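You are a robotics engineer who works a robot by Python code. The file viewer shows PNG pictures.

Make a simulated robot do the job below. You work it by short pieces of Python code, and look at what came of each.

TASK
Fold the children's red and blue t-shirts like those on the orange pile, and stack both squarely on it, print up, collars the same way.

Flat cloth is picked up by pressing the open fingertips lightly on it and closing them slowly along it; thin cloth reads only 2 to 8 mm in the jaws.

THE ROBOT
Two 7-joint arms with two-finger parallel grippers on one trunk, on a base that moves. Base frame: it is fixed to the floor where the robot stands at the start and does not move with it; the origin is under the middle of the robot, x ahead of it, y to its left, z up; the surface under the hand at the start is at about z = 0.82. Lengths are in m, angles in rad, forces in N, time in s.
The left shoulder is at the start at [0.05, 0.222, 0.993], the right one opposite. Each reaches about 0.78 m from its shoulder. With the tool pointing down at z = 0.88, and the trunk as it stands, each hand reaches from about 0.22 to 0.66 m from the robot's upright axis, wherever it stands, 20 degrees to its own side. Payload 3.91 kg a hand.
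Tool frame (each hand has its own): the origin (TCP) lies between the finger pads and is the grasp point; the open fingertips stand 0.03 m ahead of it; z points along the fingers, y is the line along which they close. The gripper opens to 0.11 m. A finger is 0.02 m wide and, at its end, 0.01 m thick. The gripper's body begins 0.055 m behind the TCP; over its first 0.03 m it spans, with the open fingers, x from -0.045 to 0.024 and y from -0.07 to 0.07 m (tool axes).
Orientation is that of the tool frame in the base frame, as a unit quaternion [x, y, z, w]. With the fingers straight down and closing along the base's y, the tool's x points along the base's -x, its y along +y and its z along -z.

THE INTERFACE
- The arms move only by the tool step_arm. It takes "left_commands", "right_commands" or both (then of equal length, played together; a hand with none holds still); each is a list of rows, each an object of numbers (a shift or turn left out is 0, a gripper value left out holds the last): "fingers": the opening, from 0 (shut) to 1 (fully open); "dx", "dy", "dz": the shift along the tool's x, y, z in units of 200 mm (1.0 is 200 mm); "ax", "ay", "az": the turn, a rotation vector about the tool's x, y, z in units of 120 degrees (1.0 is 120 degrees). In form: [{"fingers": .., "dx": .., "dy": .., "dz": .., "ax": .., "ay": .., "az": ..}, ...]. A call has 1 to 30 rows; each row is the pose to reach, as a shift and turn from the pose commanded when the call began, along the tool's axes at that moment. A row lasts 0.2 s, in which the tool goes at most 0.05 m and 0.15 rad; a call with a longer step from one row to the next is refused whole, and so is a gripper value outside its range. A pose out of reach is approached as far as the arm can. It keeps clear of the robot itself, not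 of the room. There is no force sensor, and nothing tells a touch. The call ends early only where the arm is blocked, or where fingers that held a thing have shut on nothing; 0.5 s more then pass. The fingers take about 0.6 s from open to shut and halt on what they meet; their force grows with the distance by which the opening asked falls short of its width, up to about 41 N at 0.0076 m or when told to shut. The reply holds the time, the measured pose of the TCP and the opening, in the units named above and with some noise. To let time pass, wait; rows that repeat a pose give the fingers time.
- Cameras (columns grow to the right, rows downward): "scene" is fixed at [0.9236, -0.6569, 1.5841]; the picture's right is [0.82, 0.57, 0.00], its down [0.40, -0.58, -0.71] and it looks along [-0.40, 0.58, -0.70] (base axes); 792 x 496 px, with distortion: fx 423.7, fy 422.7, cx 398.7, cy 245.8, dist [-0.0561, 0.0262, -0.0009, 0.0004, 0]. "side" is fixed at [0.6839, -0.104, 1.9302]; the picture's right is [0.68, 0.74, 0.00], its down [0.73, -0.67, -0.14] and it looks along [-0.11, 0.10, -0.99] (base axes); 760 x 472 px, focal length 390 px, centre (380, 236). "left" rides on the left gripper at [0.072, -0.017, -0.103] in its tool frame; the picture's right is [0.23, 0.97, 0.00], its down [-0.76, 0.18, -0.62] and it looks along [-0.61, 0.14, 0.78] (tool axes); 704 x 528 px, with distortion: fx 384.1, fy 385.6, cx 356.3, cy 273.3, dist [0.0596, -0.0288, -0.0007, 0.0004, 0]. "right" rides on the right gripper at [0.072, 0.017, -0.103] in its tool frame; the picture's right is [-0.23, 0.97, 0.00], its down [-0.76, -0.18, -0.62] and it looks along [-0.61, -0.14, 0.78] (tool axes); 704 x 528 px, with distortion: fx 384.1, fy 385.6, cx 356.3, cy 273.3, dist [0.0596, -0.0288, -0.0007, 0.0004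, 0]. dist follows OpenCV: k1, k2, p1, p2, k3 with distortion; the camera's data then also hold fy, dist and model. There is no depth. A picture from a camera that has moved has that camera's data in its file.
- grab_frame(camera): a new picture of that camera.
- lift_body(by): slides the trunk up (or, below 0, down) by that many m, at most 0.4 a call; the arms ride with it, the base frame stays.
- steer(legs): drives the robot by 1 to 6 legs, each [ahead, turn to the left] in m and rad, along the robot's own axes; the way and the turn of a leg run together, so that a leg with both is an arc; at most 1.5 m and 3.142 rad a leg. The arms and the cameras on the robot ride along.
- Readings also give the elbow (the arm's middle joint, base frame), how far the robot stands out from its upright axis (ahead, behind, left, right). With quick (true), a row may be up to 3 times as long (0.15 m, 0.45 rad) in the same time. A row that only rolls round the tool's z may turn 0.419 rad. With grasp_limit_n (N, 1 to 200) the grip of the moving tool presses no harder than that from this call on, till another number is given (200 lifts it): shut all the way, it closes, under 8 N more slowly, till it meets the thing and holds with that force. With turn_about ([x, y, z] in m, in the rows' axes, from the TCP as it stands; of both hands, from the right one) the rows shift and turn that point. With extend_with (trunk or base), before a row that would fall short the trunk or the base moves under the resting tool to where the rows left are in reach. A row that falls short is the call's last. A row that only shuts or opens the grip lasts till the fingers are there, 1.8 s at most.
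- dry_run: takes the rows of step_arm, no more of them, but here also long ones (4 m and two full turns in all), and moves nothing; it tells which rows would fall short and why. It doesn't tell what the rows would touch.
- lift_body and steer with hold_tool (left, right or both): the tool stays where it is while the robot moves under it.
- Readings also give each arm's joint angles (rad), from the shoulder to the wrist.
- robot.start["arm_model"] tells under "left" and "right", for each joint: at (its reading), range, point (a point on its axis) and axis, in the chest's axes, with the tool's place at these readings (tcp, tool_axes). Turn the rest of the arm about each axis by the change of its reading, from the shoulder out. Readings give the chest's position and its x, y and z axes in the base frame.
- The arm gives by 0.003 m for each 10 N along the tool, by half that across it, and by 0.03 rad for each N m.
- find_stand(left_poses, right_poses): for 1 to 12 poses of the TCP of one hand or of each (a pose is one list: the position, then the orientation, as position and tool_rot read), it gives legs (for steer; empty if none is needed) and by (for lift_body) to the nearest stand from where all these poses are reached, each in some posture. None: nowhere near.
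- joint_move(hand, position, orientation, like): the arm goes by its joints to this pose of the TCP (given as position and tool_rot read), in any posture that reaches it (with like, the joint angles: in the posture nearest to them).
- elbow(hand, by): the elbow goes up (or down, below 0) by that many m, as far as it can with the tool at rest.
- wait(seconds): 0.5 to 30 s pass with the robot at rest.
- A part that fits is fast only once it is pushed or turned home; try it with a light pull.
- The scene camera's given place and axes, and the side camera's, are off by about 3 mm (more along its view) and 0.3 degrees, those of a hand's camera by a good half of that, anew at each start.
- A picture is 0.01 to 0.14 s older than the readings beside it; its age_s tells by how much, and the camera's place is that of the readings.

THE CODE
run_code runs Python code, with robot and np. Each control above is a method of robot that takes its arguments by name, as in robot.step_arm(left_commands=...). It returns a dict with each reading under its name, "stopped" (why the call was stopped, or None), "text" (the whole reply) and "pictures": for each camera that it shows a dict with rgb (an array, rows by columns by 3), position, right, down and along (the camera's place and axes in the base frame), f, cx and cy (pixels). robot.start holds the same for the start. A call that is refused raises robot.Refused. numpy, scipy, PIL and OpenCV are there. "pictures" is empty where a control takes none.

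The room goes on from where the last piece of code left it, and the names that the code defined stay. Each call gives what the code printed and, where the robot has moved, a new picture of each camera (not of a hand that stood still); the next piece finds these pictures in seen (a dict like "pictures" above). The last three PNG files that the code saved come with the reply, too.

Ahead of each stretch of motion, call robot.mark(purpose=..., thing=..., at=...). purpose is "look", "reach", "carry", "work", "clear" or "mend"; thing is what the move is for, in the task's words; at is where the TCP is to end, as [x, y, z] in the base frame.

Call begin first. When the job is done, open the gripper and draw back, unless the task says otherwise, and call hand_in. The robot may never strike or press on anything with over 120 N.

Request:
begin()

```text
The code runs in /workdir/runs/start0.
clock: 0.0
left_position: [0.3521, 0.2886, 1.0936]
left_tool_rot: [0.002, 1.0, 0.001, 0.0]
left_grip_width: 0.11
left_joint angles: [-0.202, 2.356, 0.693, 1.662, -0.745, 1.796, -2.588]
left_elbow: [0.109, 0.423, 1.205]
right_position: [0.4653, -0.0133, 1.0798]
right_tool_rot: [0.0, 1.0, 0.0, 0.0]
right_grip_width: 0.11
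right_joint angles: [2.438, -0.028, -2.183, 0.932, -0.55, 1.714, -2.395]
right_elbow: [0.251, -0.198, 1.212]
trunk travel left (down, up): [-0.235, 0.248]
robot x, y, heading: [0.0007, 0.0001, 0.003]
stands out: [0.51, 0.29, 0.5, 0.29]
chest position: [0.0, 0.0, 0.9931]
chest axes: [[1.0, 0.0, 0.0], [0.0, 1.0, 0.0], [0.0, 0.0, 1.0]]
at 0 s; pictures: scene, right, left, side
```

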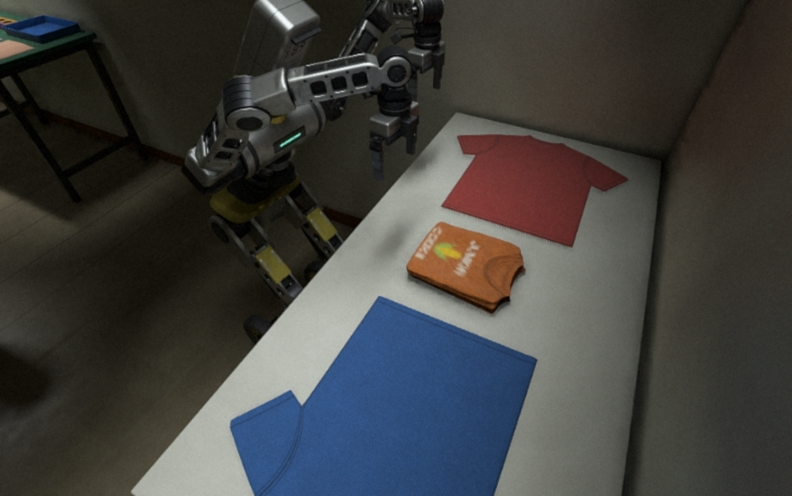

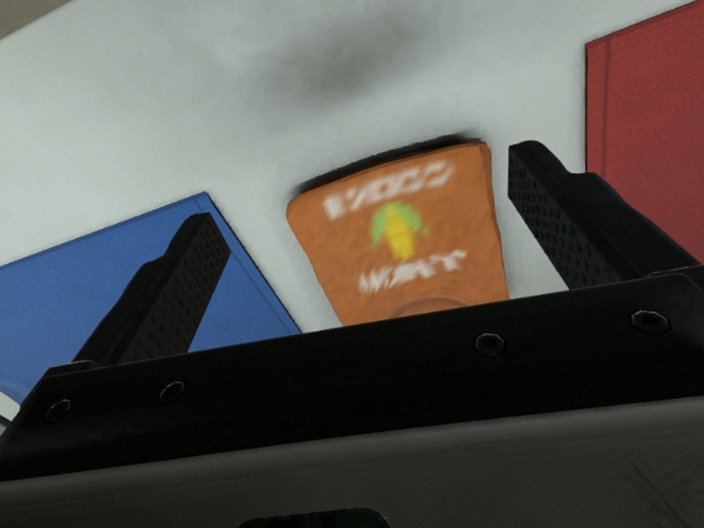

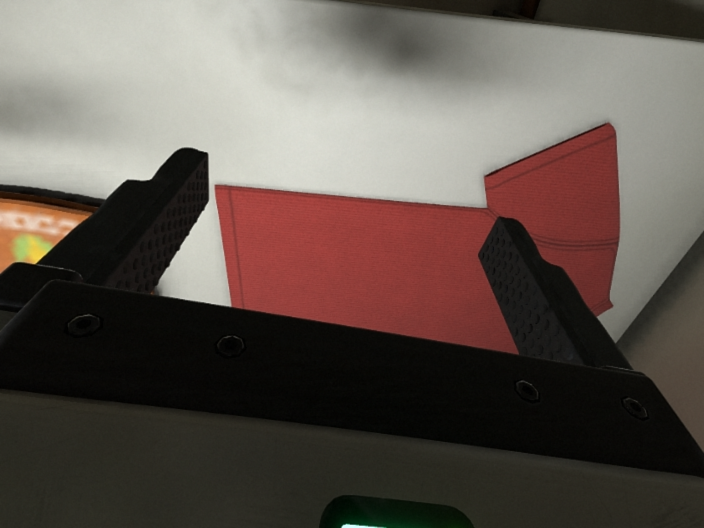

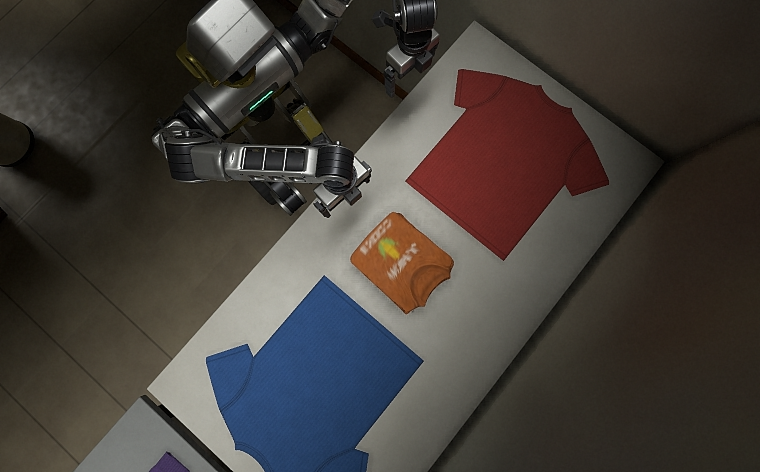

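```python
import numpy as np, cv2, json
from PIL import Image
S=robot.start
print(S.keys())
for k,v in S['pictures'].items():
    print(k,{a:(b if a!='rgb' else b.shape) for a,b in v.items()})
print(json.dumps(S['arm_model'],default=str))
print(S['text'])
```

```text
dict_keys(['stopped', 'text', 'clock', 'left_position', 'left_tool_rot', 'left_grip_width', 'left_joint angles', 'left_elbow', 'right_position', 'right_tool_rot', 'right_grip_width', 'right_joint angles', 'right_elbow', 'trunk travel left (down, up)', 'robot x, y, heading', 'stands out', 'chest position', 'chest axes', 'pictures', 'arm_model'])
scene {'position': array([ 0.9236, -0.6569,  1.5841]), 'right': array([0.8219, 0.5696, 0.    ]), 'down': array([ 0.4007, -0.5782, -0.7107]), 'along': array([-0.4048,  0.5842, -0.7035]), 'f': 423.7, 'cx': 398.7, 'cy': 245.8, 'fy': 422.7, 'dist': array([-0.0561,  0.0262, -0.0009,  0.0004,  0.    ]), 'model': 'radial', 'age_s': 0.12, 'rgb': (496, 792, 3)}
right {'position': array([0.3923, 0.0042, 1.1839]), 'right': array([ 0.2262,  0.974 , -0.0018]), 'down': array([ 0.7621, -0.1758,  0.6231]), 'along': array([ 0.6066, -0.1423, -0.7822]), 'f': 384.1, 'cx': 356.3, 'cy': 273.3, 'fy': 385.6, 'dist': array([ 0.0596, -0.0288, -0.0007,  0.0004,  0.    ]), 'model': 'radial', 'age_s': 0.034, 'rgb': (528, 704, 3)}
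left {'position': array([0.2809, 0.2713, 1.197 ]), 'right': array([-2.249e-01,  9.744e-01, -2.000e-04]), 'down': array([0.7624, 0.176 , 0.6227]), 'along': array([ 0.6068,  0.1398, -0.7825]), 'f': 384.1, 'cx': 356.3, 'cy': 273.3, 'fy': 385.6, 'dist': array([ 0.0596, -0.0288, -0.0007,  0.0004,  0.    ]), 'model': 'radial', 'age_s': 0.029, 'rgb': (528, 704, 3)}
side {'position': array([ 0.6839, -0.104 ,  1.9302]), 'right': array([0.6752, 0.7376, 0.    ]), 'down': array([ 0.7299, -0.6681, -0.1443]), 'along': array([-0.1064,  0.0974, -0.9895]), 'f': 389.9, 'cx': 380.0, 'cy': 236.0, 'age_s': 0.077, 'rgb': (472, 760, 3)}
{"left": {"at": [-0.20316, 2.35707, 0.69359, 1.66173, -0.74613, 1.79647, -2.58885], "range": [[-1.15192, 2.96706], [-0.40143, 2.56563], [-2.56563, 2.56563], [0.03491, 2.51327], [-2.86234, 2.86234], [-2.00713, 2.00713], [-3.00197, 3.00197]], "point": [[0.05, 0.1578, 0.0], [0.05, 0.2222, 0.0], [0.0627, 0.2853, 0.0619], [0.1094, 0.4234, 0.212], [0.19, 0.3893, 0.2469], [0.3522, 0.2884, 0.2906], [0.3521, 0.2885, 0.2356]], "axis": [[0.0, -1.0, 0.0], [0.9794, 0.0, -0.2017], [-0.1428, -0.7065, -0.6932], [0.5165, 0.5442, -0.6611], [-0.8278, 0.5148, -0.2231], [0.5279, 0.8493, 0.0008], [0.0002, -0.001, 1.0]], "slides": [false, false, false, false, false, false, false], "tcp": [0.3521, 0.2886, 0.1006], "tool_axes": [[-1.0, 0.0034, 0.0002], [0.0034, 1.0, 0.001], [-0.0002, 0.001, -1.0]]}, "right": {"at": [2.43788, -0.02705, -2.18306, 0.93235, -0.5503, 1.71356, -2.39389], "range": [[-1.15192, 2.96706], [-0.40143, 2.56563], [-2.56563, 2.56563], [0.03491, 2.51327], [-2.86234, 2.86234], [-2.00713, 2.00713], [-3.00197, 3.00197]], "point": [[0.05, -0.1578, 0.0], [0.05, -0.2222, 0.0], [0.1077, -0.2198, 0.068], [0.251, -0.1978, 0.219], [0.3232, -0.1451, 0.249], [0.4653, -0.0133, 0.2768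], [0.4653, -0.0133, 0.2218]], "axis": [[0.0, -1.0, 0.0], [0.7624, 0.0, -0.6471], [0.6468, 0.0271, 0.7621], [-0.634, 0.5745, 0.5177], [0.7258, 0.6731, 0.142], [-0.68, 0.7332, 0.0001], [-0.0002, -0.0001, -1.0]], "slides": [false, false, false, false, false, false, false], "tcp": [0.4653, -0.0133, 0.0868], "tool_axes": [[-1.0, 0.0, 0.0002], [0.0, 1.0, -0.0001], [-0.0002, -0.0001, -1.0]]}}
clock: 0.0
left_position: [0.3521, 0.2886, 1.0936]
left_tool_rot: [0.002, 1.0, 0.001, 0.0]
left_grip_width: 0.11
left_joint angles: [-0.202, 2.356, 0.693, 1.662, -0.745, 1.796, -2.588]
left_elbow: [0.109, 0.423, 1.205]
right_position: [0.4653, -0.0133, 1.0798]
right_tool_rot: [0.0, 1.0, 0.0, 0.0]
right_grip_width: 0.11
right_joint angles: [2.438, -0.028, -2.183, 0.932, -0.55, 1.714, -2.395]
right_elbow: [0.251, -0.198, 1.212]
trunk travel left (down, up): [-0.235, 0.248]
robot x, y, heading: [0.0007, 0.0001, 0.003]
stands out: [0.51, 0.29, 0.5, 0.29]
chest position: [0.0, 0.0, 0.9931]
chest axes: [[1.0, 0.0, 0.0], [0.0, 1.0, 0.0], [0.0, 0.0, 1.0]]
at 0 s; pictures: none, as the robot has not moved
```

```python
def proj(cam,P):
    P=np.asarray(P,float); d=P-cam['position']
    z=d@cam['along']; x=d@cam['right']/z; y=d@cam['down']/z
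    if cam.get('dist') is not None:
        k1,k2,p1,p2,k3=cam['dist']; r2=x*x+y*y; k=1+k1*r2+k2*r2*r2+k3*r2**3
        x,y=x*k+2*p1*x*y+p2*(r2+2*x*x), y*k+p1*(r2+2*y*y)+2*p2*x*y
    u=cam['f']*x+cam['cx']; v=cam.get('fy',cam['f'])*y+cam['cy']
    u=np.where(z>0.01,u,-1e4); v=np.where(z>0.01,v,-1e4)
    return np.stack([u,v],-1)
def ray(cam,uv):
    K=np.array([[cam['f'],0,cam['cx']],[0,cam.get('fy',cam['f']),cam['cy']],[0,0,1.]])
    D=cam.get('dist'); D=np.zeros(5) if D is None else np.array(D)
    p=cv2.undistortPoints(np.array(uv,float).reshape(-1,1,2),K,D).reshape(-1,2)
    return p[:,:1]*cam['right']+p[:,1:]*cam['down']+cam['along']
def back(cam,uv,z):
    r=ray(cam,uv); t=(z-cam['position'][2])/r[:,2]
    return cam['position']+r*t[:,None]
def tri(obs):
    A=np.zeros((3,3)); b=np.zeros(3)
    for cam,uv in obs:
        r=ray(cam,[uv])[0]; r/=np.linalg.norm(r); M=np.eye(3)-np.outer(r,r); A+=M; b+=M@cam['position']
    p=np.linalg.solve(A,b)
    return p,[np.round(proj(c,p)-uv,1).tolist() for c,uv in obs]
def top(cam,x0,x1,y0,y1,z=0.82,s=1000,grid=0.05,gain=1.0,name=None,marks=()):
    # picture: up = +x, left = +y
    W=int(round((y1-y0)*s)); H=int(round((x1-x0)*s))
    Y,X=np.meshgrid(y1-(np.arange(W)+.5)/s, x1-(np.arange(H)+.5)/s)
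    uv=proj(cam,np.stack([X,Y,np.full_like(X,z)],-1)).astype(np.float32)
    im=cv2.remap(np.ascontiguousarray(cam['rgb']),uv[...,0],uv[...,1],cv2.INTER_CUBIC)
    im=np.clip(im*gain,0,255).astype(np.uint8)
    raw=im.copy()
    if grid:
        ov=im.copy()
        for x in np.arange(np.ceil(x0/grid-1e-6)*grid,x1+1e-6,grid):
            r=int((x1-x)*s); cv2.line(ov,(0,r),(W,r),(255,255,255),1)
        for y in np.arange(np.ceil(y0/grid-1e-6)*grid,y1+1e-6,grid):
            c=int((y1-y)*s); cv2.line(ov,(c,0),(c,H),(255,255,255),1)
        im=cv2.addWeighted(ov,.25,im,.75,0)
        for x in np.arange(np.ceil(x0/grid-1e-6)*grid,x1+1e-6,grid):
            cv2.putText(im,f'{x:.2f}',(2,int((x1-x)*s)+4),0,.4,(255,255,0),1)
        for y in np.arange(np.ceil(y0/grid-1e-6)*grid,y1+1e-6,grid):
            cv2.putText(im,f'{y:.2f}',(int((y1-y)*s)-16,12),0,.4,(255,255,0),1)
    for m in marks:
        cv2.drawMarker(im,(int((y1-m[1])*s),int((x1-m[0])*s)),(0,255,0),cv2.MARKER_CROSS,10,1)
    if name: Image.fromarray(im).save(name)
    return im
def crop(cam,u0,v0,u1,v1,k=4,name=None,gain=1.0):
    im=cv2.resize(np.ascontiguousarray(cam['rgb'][v0:v1,u0:u1]),None,fx=k,fy=k,interpolation=cv2.INTER_CUBIC)
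    im=np.clip(im*gain,0,255).astype(np.uint8)
    if name: Image.fromarray(im).save(name)
    return im
P0=S['pictures']
top(P0['side'],0.2,1.1,-0.9,0.9,name='a.png',s=900,gain=1.4)
top(P0['scene'],0.2,1.1,-0.9,0.9,name='b.png',s=900,gain=1.4)
a=crop(P0['scene'],390,205,540,325,6,gain=1.4); b=crop(P0['side'],330,200,480,320,6,gain=1.4)
Image.fromarray(np.hstack([a,b])).save('c.png')
```

```text
at 0 s; pictures: a.png, b.png, c.png
```

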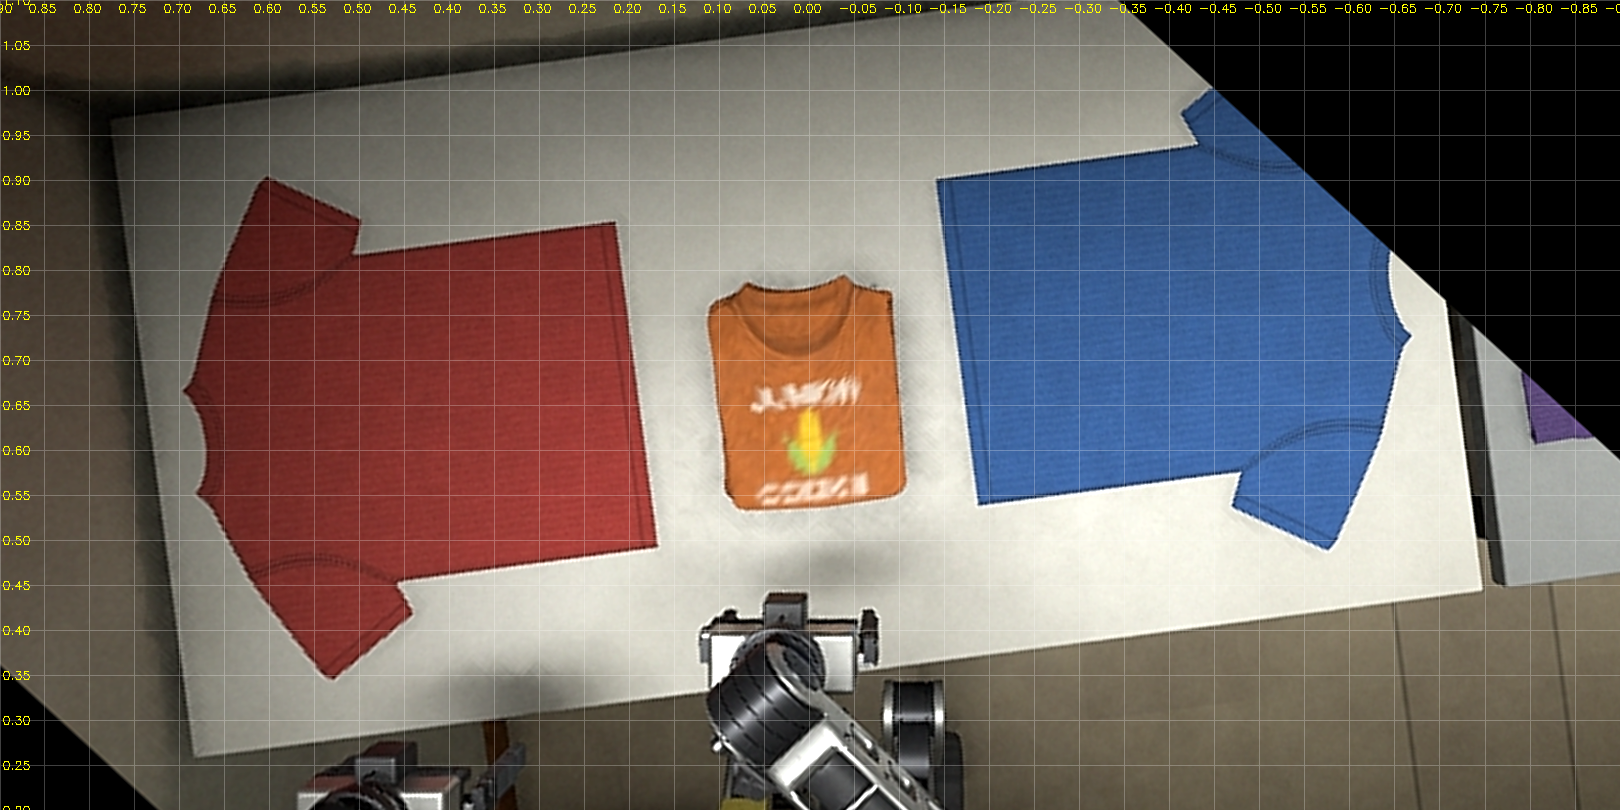

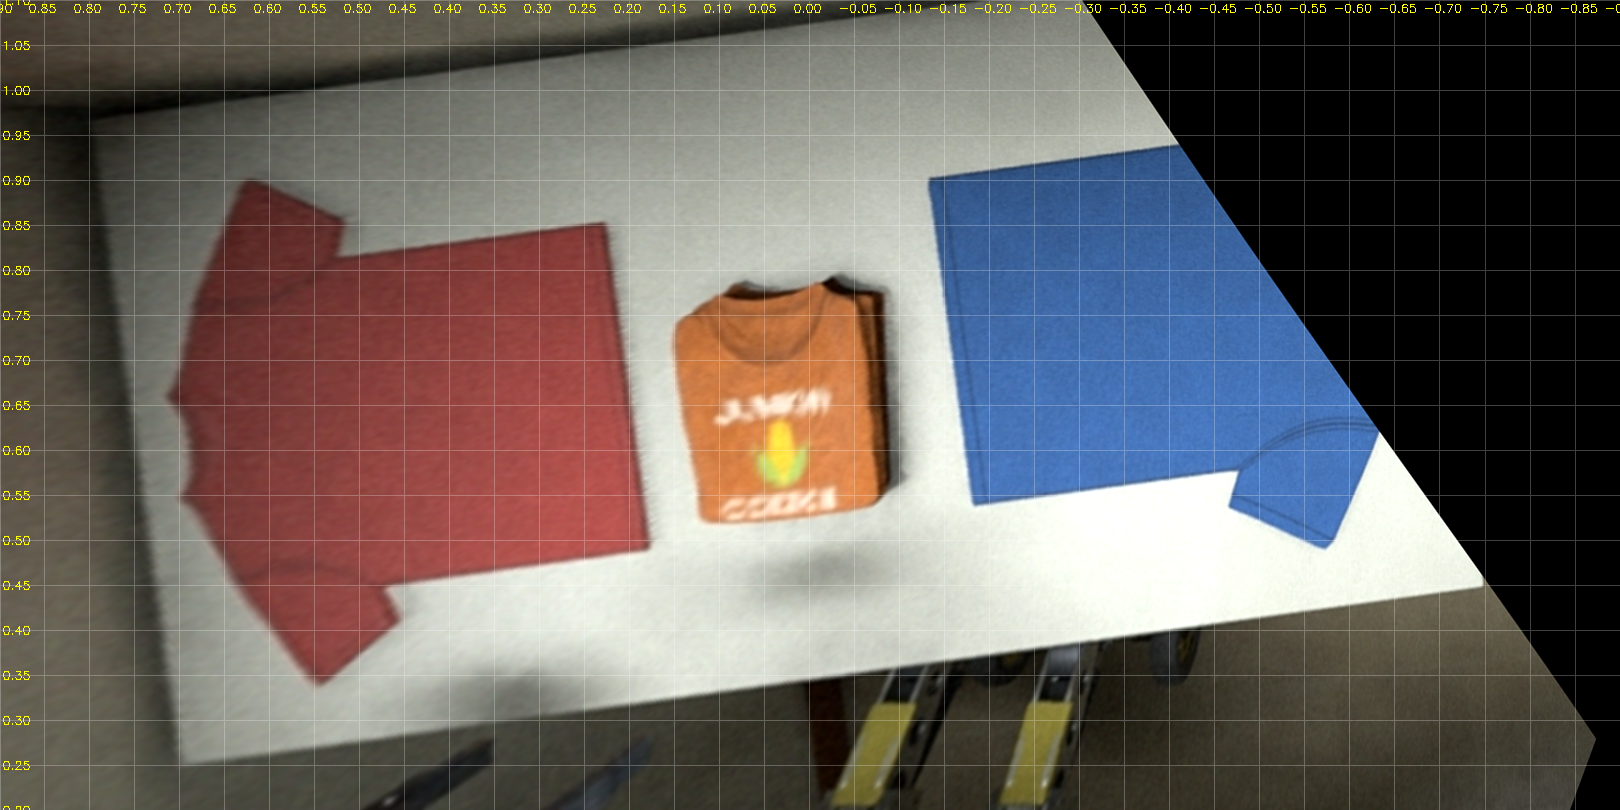

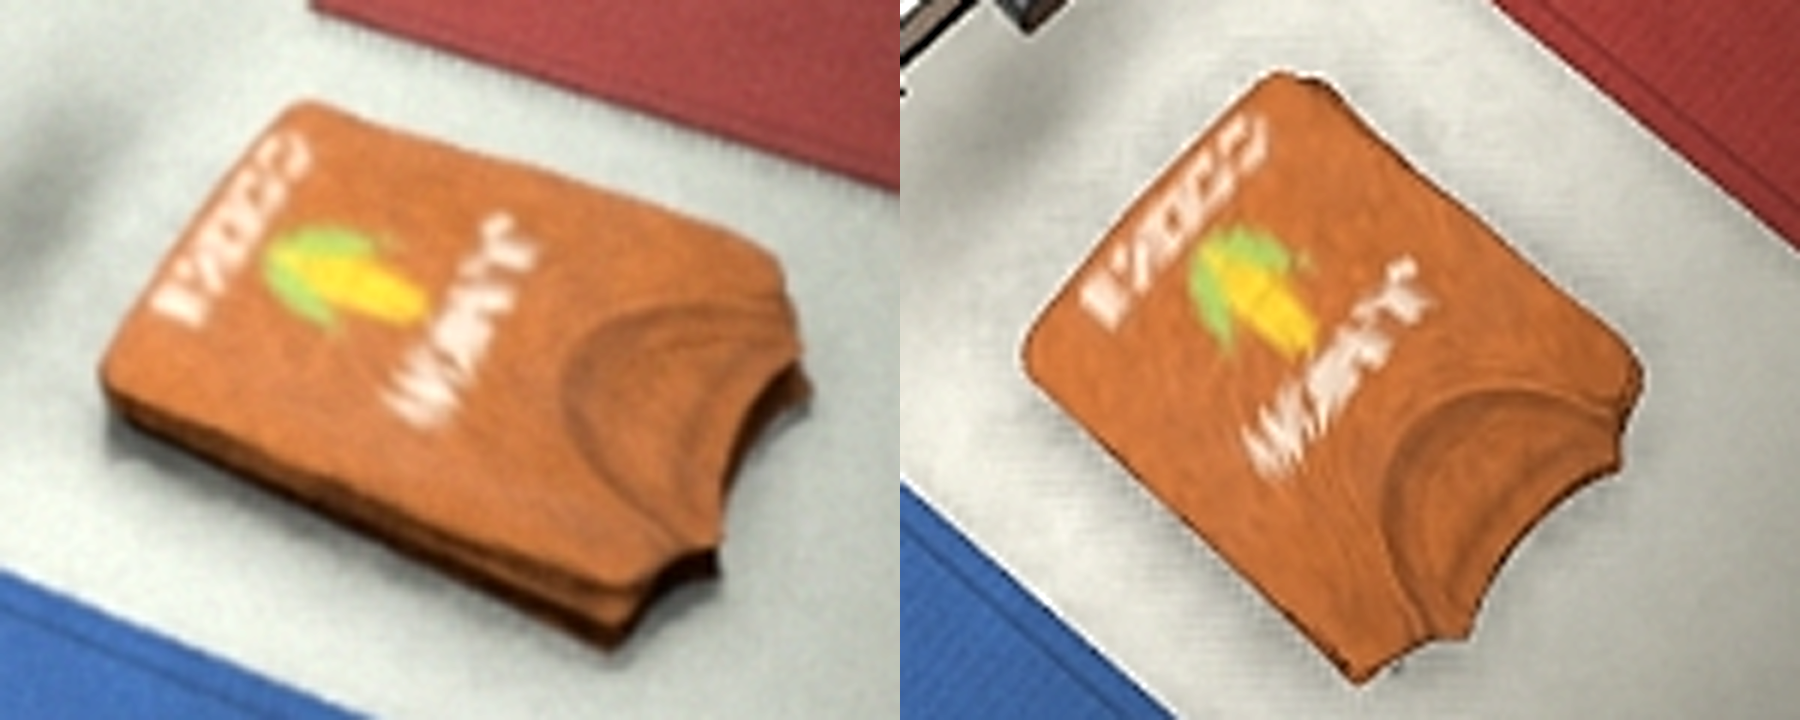

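```python
crop(P0['scene'],150,0,480,380,3,'a.png',gain=2.0)
crop(P0['side'],130,0,500,260,4,'b.png',gain=1.8)
g=lambda im:(255*(im/255.)**0.5).astype(np.uint8)
a=cv2.resize(g(P0['scene']['rgb']),None,fx=1.5,fy=1.5); b=cv2.resize(g(P0['side']['rgb']),(a.shape[1],int(472*a.shape[1]/760)))
Image.fromarray(np.vstack([a,b])).save('c.png')
```

```text
at 0 s; pictures: a.png, b.png, c.png
```

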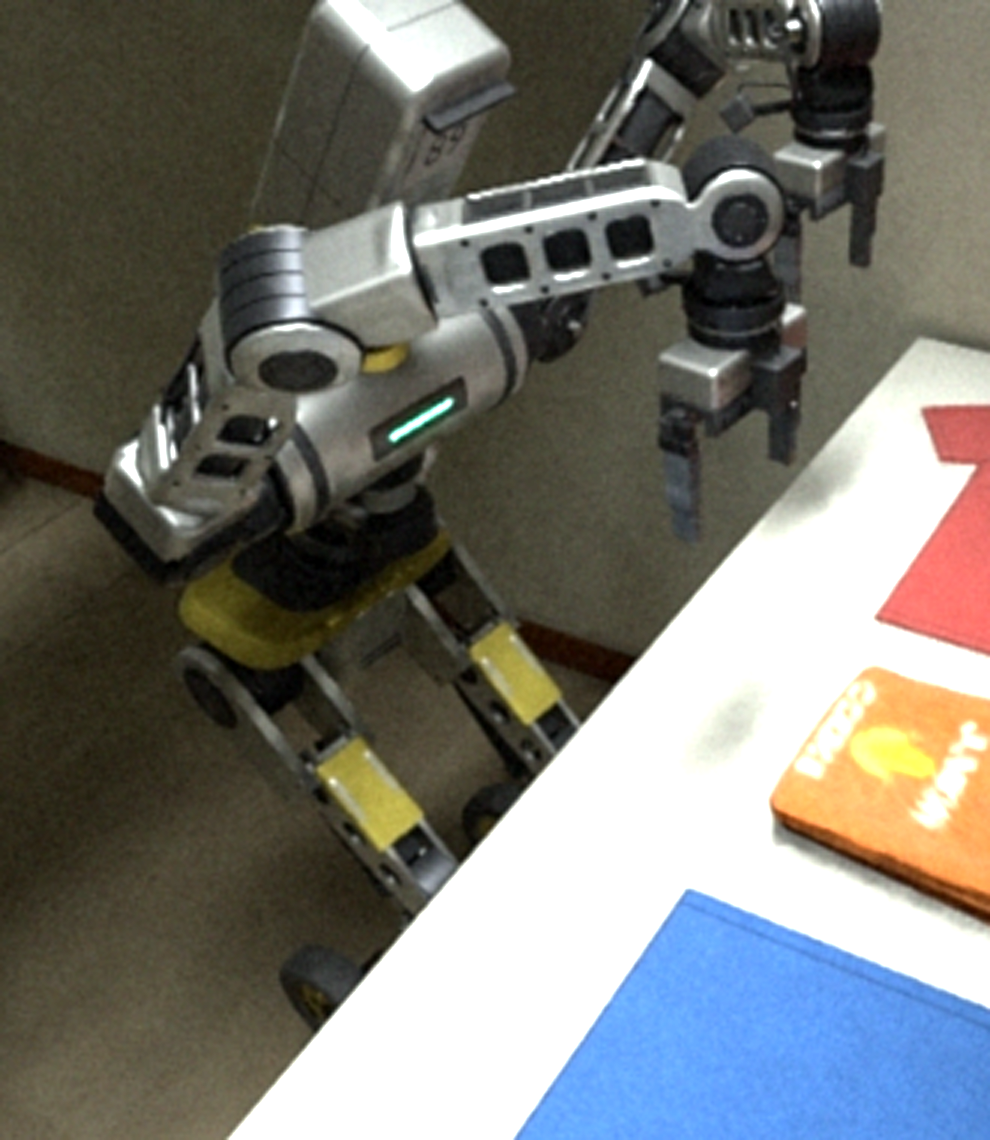

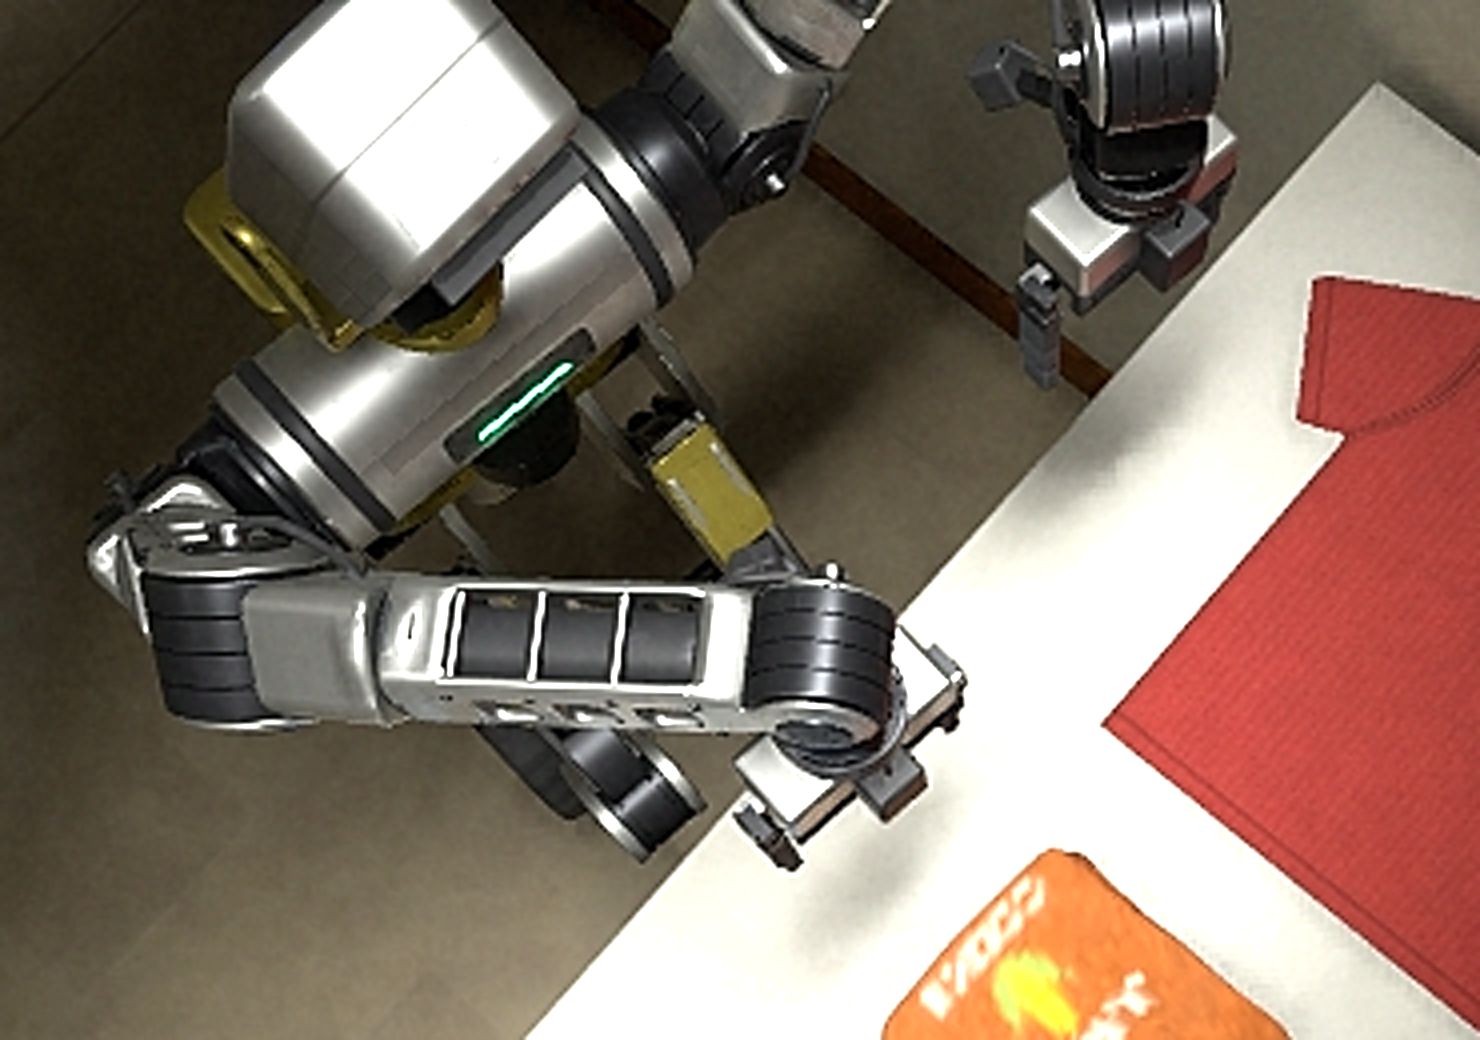

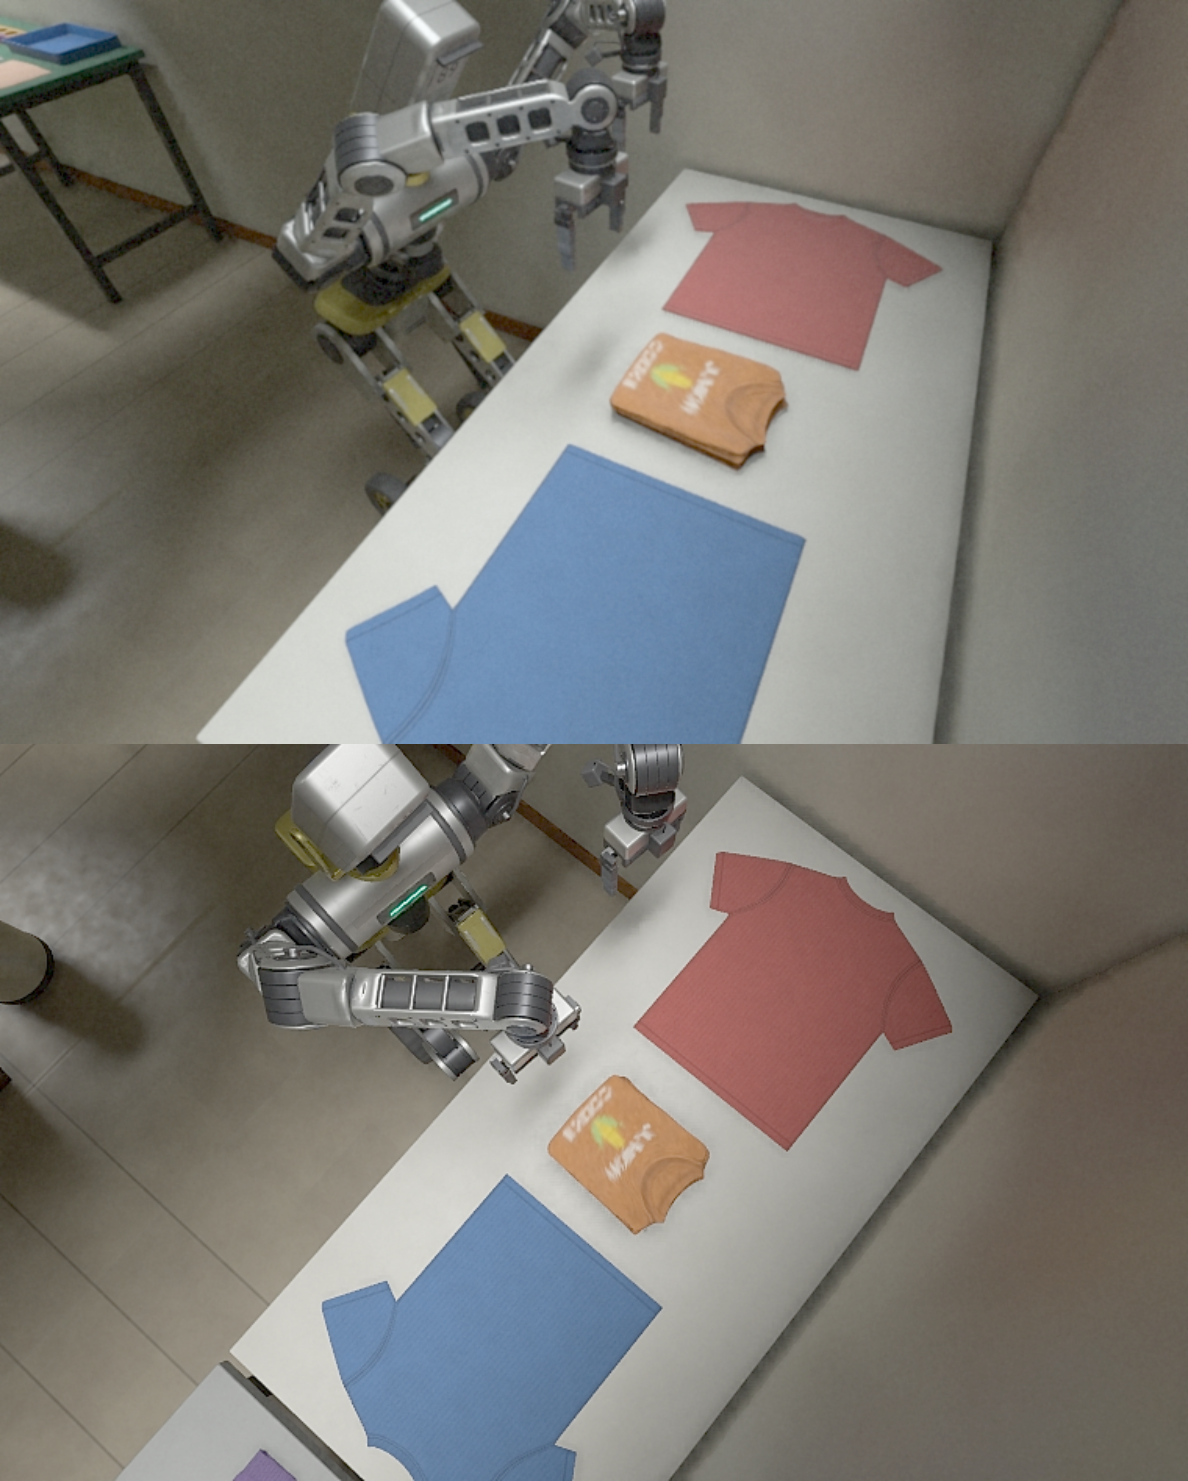

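```python
def subpix(cam,uv,w=4):
    g=cv2.cvtColor(np.ascontiguousarray(cam['rgb']),cv2.COLOR_RGB2GRAY) 
    g=np.ascontiguousarray(cam['rgb'][...,1])
    p=np.array([[uv]],np.float32)
    cv2.cornerSubPix(g,p,(w,w),(-1,-1),(3,40,0.001)); return p[0,0].astype(float)
sc,sd,lf,rt=[P0[k] for k in('scene','side','left','right')]
pts={'red hem near':[(sc,(442,206)),(sd,(406,181)),(lf,(216,185))],
'red hem far':[(sc,(573,246)),(sd,(504,260))],
'blue hem near':[(sc,(380,296)),(sd,(325,275)),(rt,(206,192))],
'blue hem far':[(sc,(537,359)),(sd,(424,361))],
'blue slv low':[(sc,(291,390)),(sd,(248,344))],
'red slv low near':[(sc,(463,154)),(sd,(454,105)),(lf,(485,176))],
'red slv tip near':[(sc,(457,135)),(sd,(459,69)),(lf,(611,123))],
'red hem near R':[(lf,(216,185)),(rt,(586,43))],
}
for k,o in pts.items():
    o=[(c,subpix(c,uv)) for c,uv in o]
    p,e=tri(o); print(k,p.round(4),e)
    for c,uv in o: print('     ',uv.round(1),back(c,[uv],0.82)[0].round(4))
# pile: corn tip
print('corn', tri([(sc,(390+425/6,205+310/6)),(sd,(330+405/6,200+350/6)),(rt,(405,258))]))
print('corn c', tri([(sc,(390+345/6,205+280/6)),(sd,(330+362/6,200+297/6)),(rt,(399,232))]))
# robot
print('thigh R top',tri([(sc,(150+360/3,740/3)),(sd,(130+500/4,600/4))]))
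print('thigh L top',tri([(sc,(150+490/3,635/3)),(sd,(130+680/4,440/4))]))
print('thigh L bot',tri([(sc,(150+543/3,712/3)),(sd,(130+750/4,545/4))]))
print('led',tri([(sc,(150+420/3,420/3)),(sd,(130+525/4,403/4))]))
# skirting board on floor
print(back(sd,[(130+810/4,190/4),(130+1085/4,400/4)],0.0), back(sd,[(130+820/4,145/4),(130+1105/4,375/4)],0.08))
print(back(sc,[(150+0/3,470/3),(150+620/3,682/3)],0.0))
```

```text
red hem near [0.4911 0.169  0.8252] [[-0.8, 0.6], [-0.1, -0.5], [1.1, 3.1]]
      [440.4 205.6] [0.4887 0.1784 0.82  ]
      [404.5 180.5] [0.4916 0.1695 0.82  ]
      [214.3 184.2] [0.4908 0.1665 0.82  ]
red hem far [0.8531 0.2133 0.8318] [[-0.5, -0.0], [0.4, 0.2]]
      [571.7 247.1] [0.8531 0.2276 0.82  ]
      [503.1 260.6] [0.8538 0.2163 0.82  ]
blue hem near [ 0.5371 -0.1863  0.8225] [[-1.6, 0.4], [-0.1, -0.5], [3.5, 3.0]]
      [378.6 295.3] [ 0.5381 -0.1816  0.82  ]
      [323.7 274.5] [ 0.5381 -0.1872  0.82  ]
      [204.4 190.5] [ 0.5342 -0.1894  0.82  ]
blue hem far [ 0.901  -0.1392  0.8288] [[-1.0, -0.2], [0.6, 0.4]]
      [537.2 359.3] [ 0.9025 -0.1324  0.82  ]
      [423.6 360.6] [ 0.9008 -0.1401  0.82  ]
blue slv low [ 0.5378 -0.4667  0.8255] [[-0.6, -0.1], [0.4, 0.1]]
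      [290.1 389.3] [ 0.5362 -0.4648  0.82  ]
      [246.5 343.1] [ 0.5361 -0.4692  0.82  ]
red slv low near [0.4179 0.4365 0.829 ] [[-0.4, 0.7], [-0.5, -0.4], [1.1, 3.2]]
      [462.7 153.7] [0.4109 0.4541 0.82  ]
      [453.5 104.4] [0.4178 0.4411 0.82  ]
      [483.4 175.6] [0.4182 0.4379 0.82  ]
red slv tip near [0.3449 0.5254 0.8281] [[-0.3, 0.6], [-0.5, -0.4], [0.9, 3.2]]
      [456.3 135.9] [0.3376 0.5423 0.82  ]
      [457.7  69.4] [0.3444 0.53   0.82  ]
      [608.5 121.7] [0.3439 0.5283 0.82  ]
red hem near R [0.4858 0.168  0.8265] [[-0.4, -1.3], [0.7, 1.6]]
      [214.3 184.2] [0.4908 0.1665 0.82  ]
      [584.6  43.2] [0.4862 0.1703 0.82  ]
corn (array([ 6.45445836e-01, -7.94581003e-04,  8.52338660e-01]), [[-1.4, 1.3], [0.6, -1.2], [0.6, 3.4]])
corn c (array([ 0.61200298, -0.00100448,  0.85078057]), [[-0.3, 1.2], [-0.5, -1.1], [1.4, 2.9]])
thigh R top (array([ 0.01769427, -0.09207872,  0.60997181]), [[-0.2, -0.1], [0.2, 0.1]])
thigh L top (array([0.00953281, 0.12381582, 0.6062502 ]), [[-0.2, -0.1], [0.2, 0.1]])
thigh L bot (array([0.09209935, 0.1159646 , 0.52919165]), [[0.5, 0.1], [-0.4, -0.1]])
led (array([ 1.18481077e-01, -9.92389884e-04,  9.93951408e-01]), [[0.8, 0.3], [-0.9, -0.3]])
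[[-4.52583414e-01  5.89683164e-01 -2.22044605e-16]
 [ 1.76055419e-02  6.57745153e-01  2.22044605e-16]] [[-0.44424408  0.61246874  0.08      ]
 [ 0.03763755  0.66780685  0.08      ]]
[[-1.90030234  0.39943002  0.        ]
 [-0.26348175  0.64565158  0.        ]]
at 0 s; pictures: none, as the robot has not moved
```

```python
from scipy.spatial.transform import Rotation as R, Slerp
from scipy.optimize import least_squares
ZT=0.824
edge=back(sd,[subpix(sd,(475,21)),subpix(sd,(148,389)),subpix(sd,(664,161))],0.822); print(edge)
d=edge[0]-edge[1]; TH=np.arctan2(-d[0],d[1]); print('table angle',np.degrees(TH))
RT=R.from_euler('z',TH).as_matrix()
def W(p): return np.asarray(p,float)@RT.T   # table -> base
def T(p): return np.asarray(p,float)@RT     # base -> table
print(T(edge))
def camT(c):
    c=dict(c)
    for k in('position','right','down','along'): c[k]=T(c[k])
    return c
top(camT(sd),0.3,1.05,0.05,0.7,z=ZT,s=1400,gain=1.5,name='a.png')
top(camT(sd),0.3,1.05,-0.8,-0.15,z=ZT,s=1400,gain=1.5,name='b.png')
a=top(camT(sd),0.48,0.84,-0.24,0.08,z=0.851,s=2200,gain=1.5,grid=0.02)
b=top(camT(sc),0.48,0.84,-0.24,0.08,z=0.851,s=2200,gain=1.5,grid=0.02)
Image.fromarray(np.hstack([a,b])).save('c.png')
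r=robot.dry_run(left_commands=[{'dx':-0.5,'dz':0.5},{'dx':-2.5,'dz':0.5}],right_commands=[{'dx':0.2},{'dy':1.5}]); print(r)
print(robot.find_stand(left_poses=[[0.87,0.6,0.855,0,1,0,0]],right_poses=[[0.84,0.22,0.855,0,1,0,0]]))
```

```text
[[ 0.26015286  0.68349113  0.822     ]
 [ 0.44452284 -0.74601662  0.822     ]
 [ 0.96687039  0.77467209  0.822     ]]
table angle 7.349121518815057
[[ 0.34544447  0.64459891  0.822     ]
 [ 0.34544447 -0.79674932  0.822     ]
 [ 1.05801982  0.6446311   0.822     ]]
{'stopped': None, 'text': "left hand would fall short: row 2 (row 2: joint 1, 2 at its end (1 is at the shoulder); short by 0.301 m and 0.0 rad; no clear posture reaches the last pose from here; it does with the base 0.3 m ahead and 0.0 to the left; with extend_with the robot looks for a place from which the rows are in reach)\nright hand would fall short: row 2 (row 2: the arm would meet the robot's body; short by 0.197 m and 0.0 rad; no clear posture reaches the last pose from here; with extend_with the robot looks for a place from which the rows are in reach)", 'left hand would fall short': 'row 2 (row 2: joint 1, 2 at its end (1 is at the shoulder); short by 0.301 m and 0.0 rad; no clear posture reaches the last pose from here; it does with the base 0.3 m ahead and 0.0 to the left; with extend_with the robot looks for a place from which the rows are in reach)', 'right hand would fall short': "row 2 (row 2: the arm would meet the robot's body; short by 0.197 m and 0.0 rad; no clear posture reaches the last pose from here; with extend_with the robot looks for a place from which the rows are in reach)", 'pictures': {}}
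{'stopped': None, 'text': 'legs: None\nby: None', 'legs': None, 'by': None, 'pictures': {}}
at 0 s; pictures: scene, side, a.png, b.png, c.png
```

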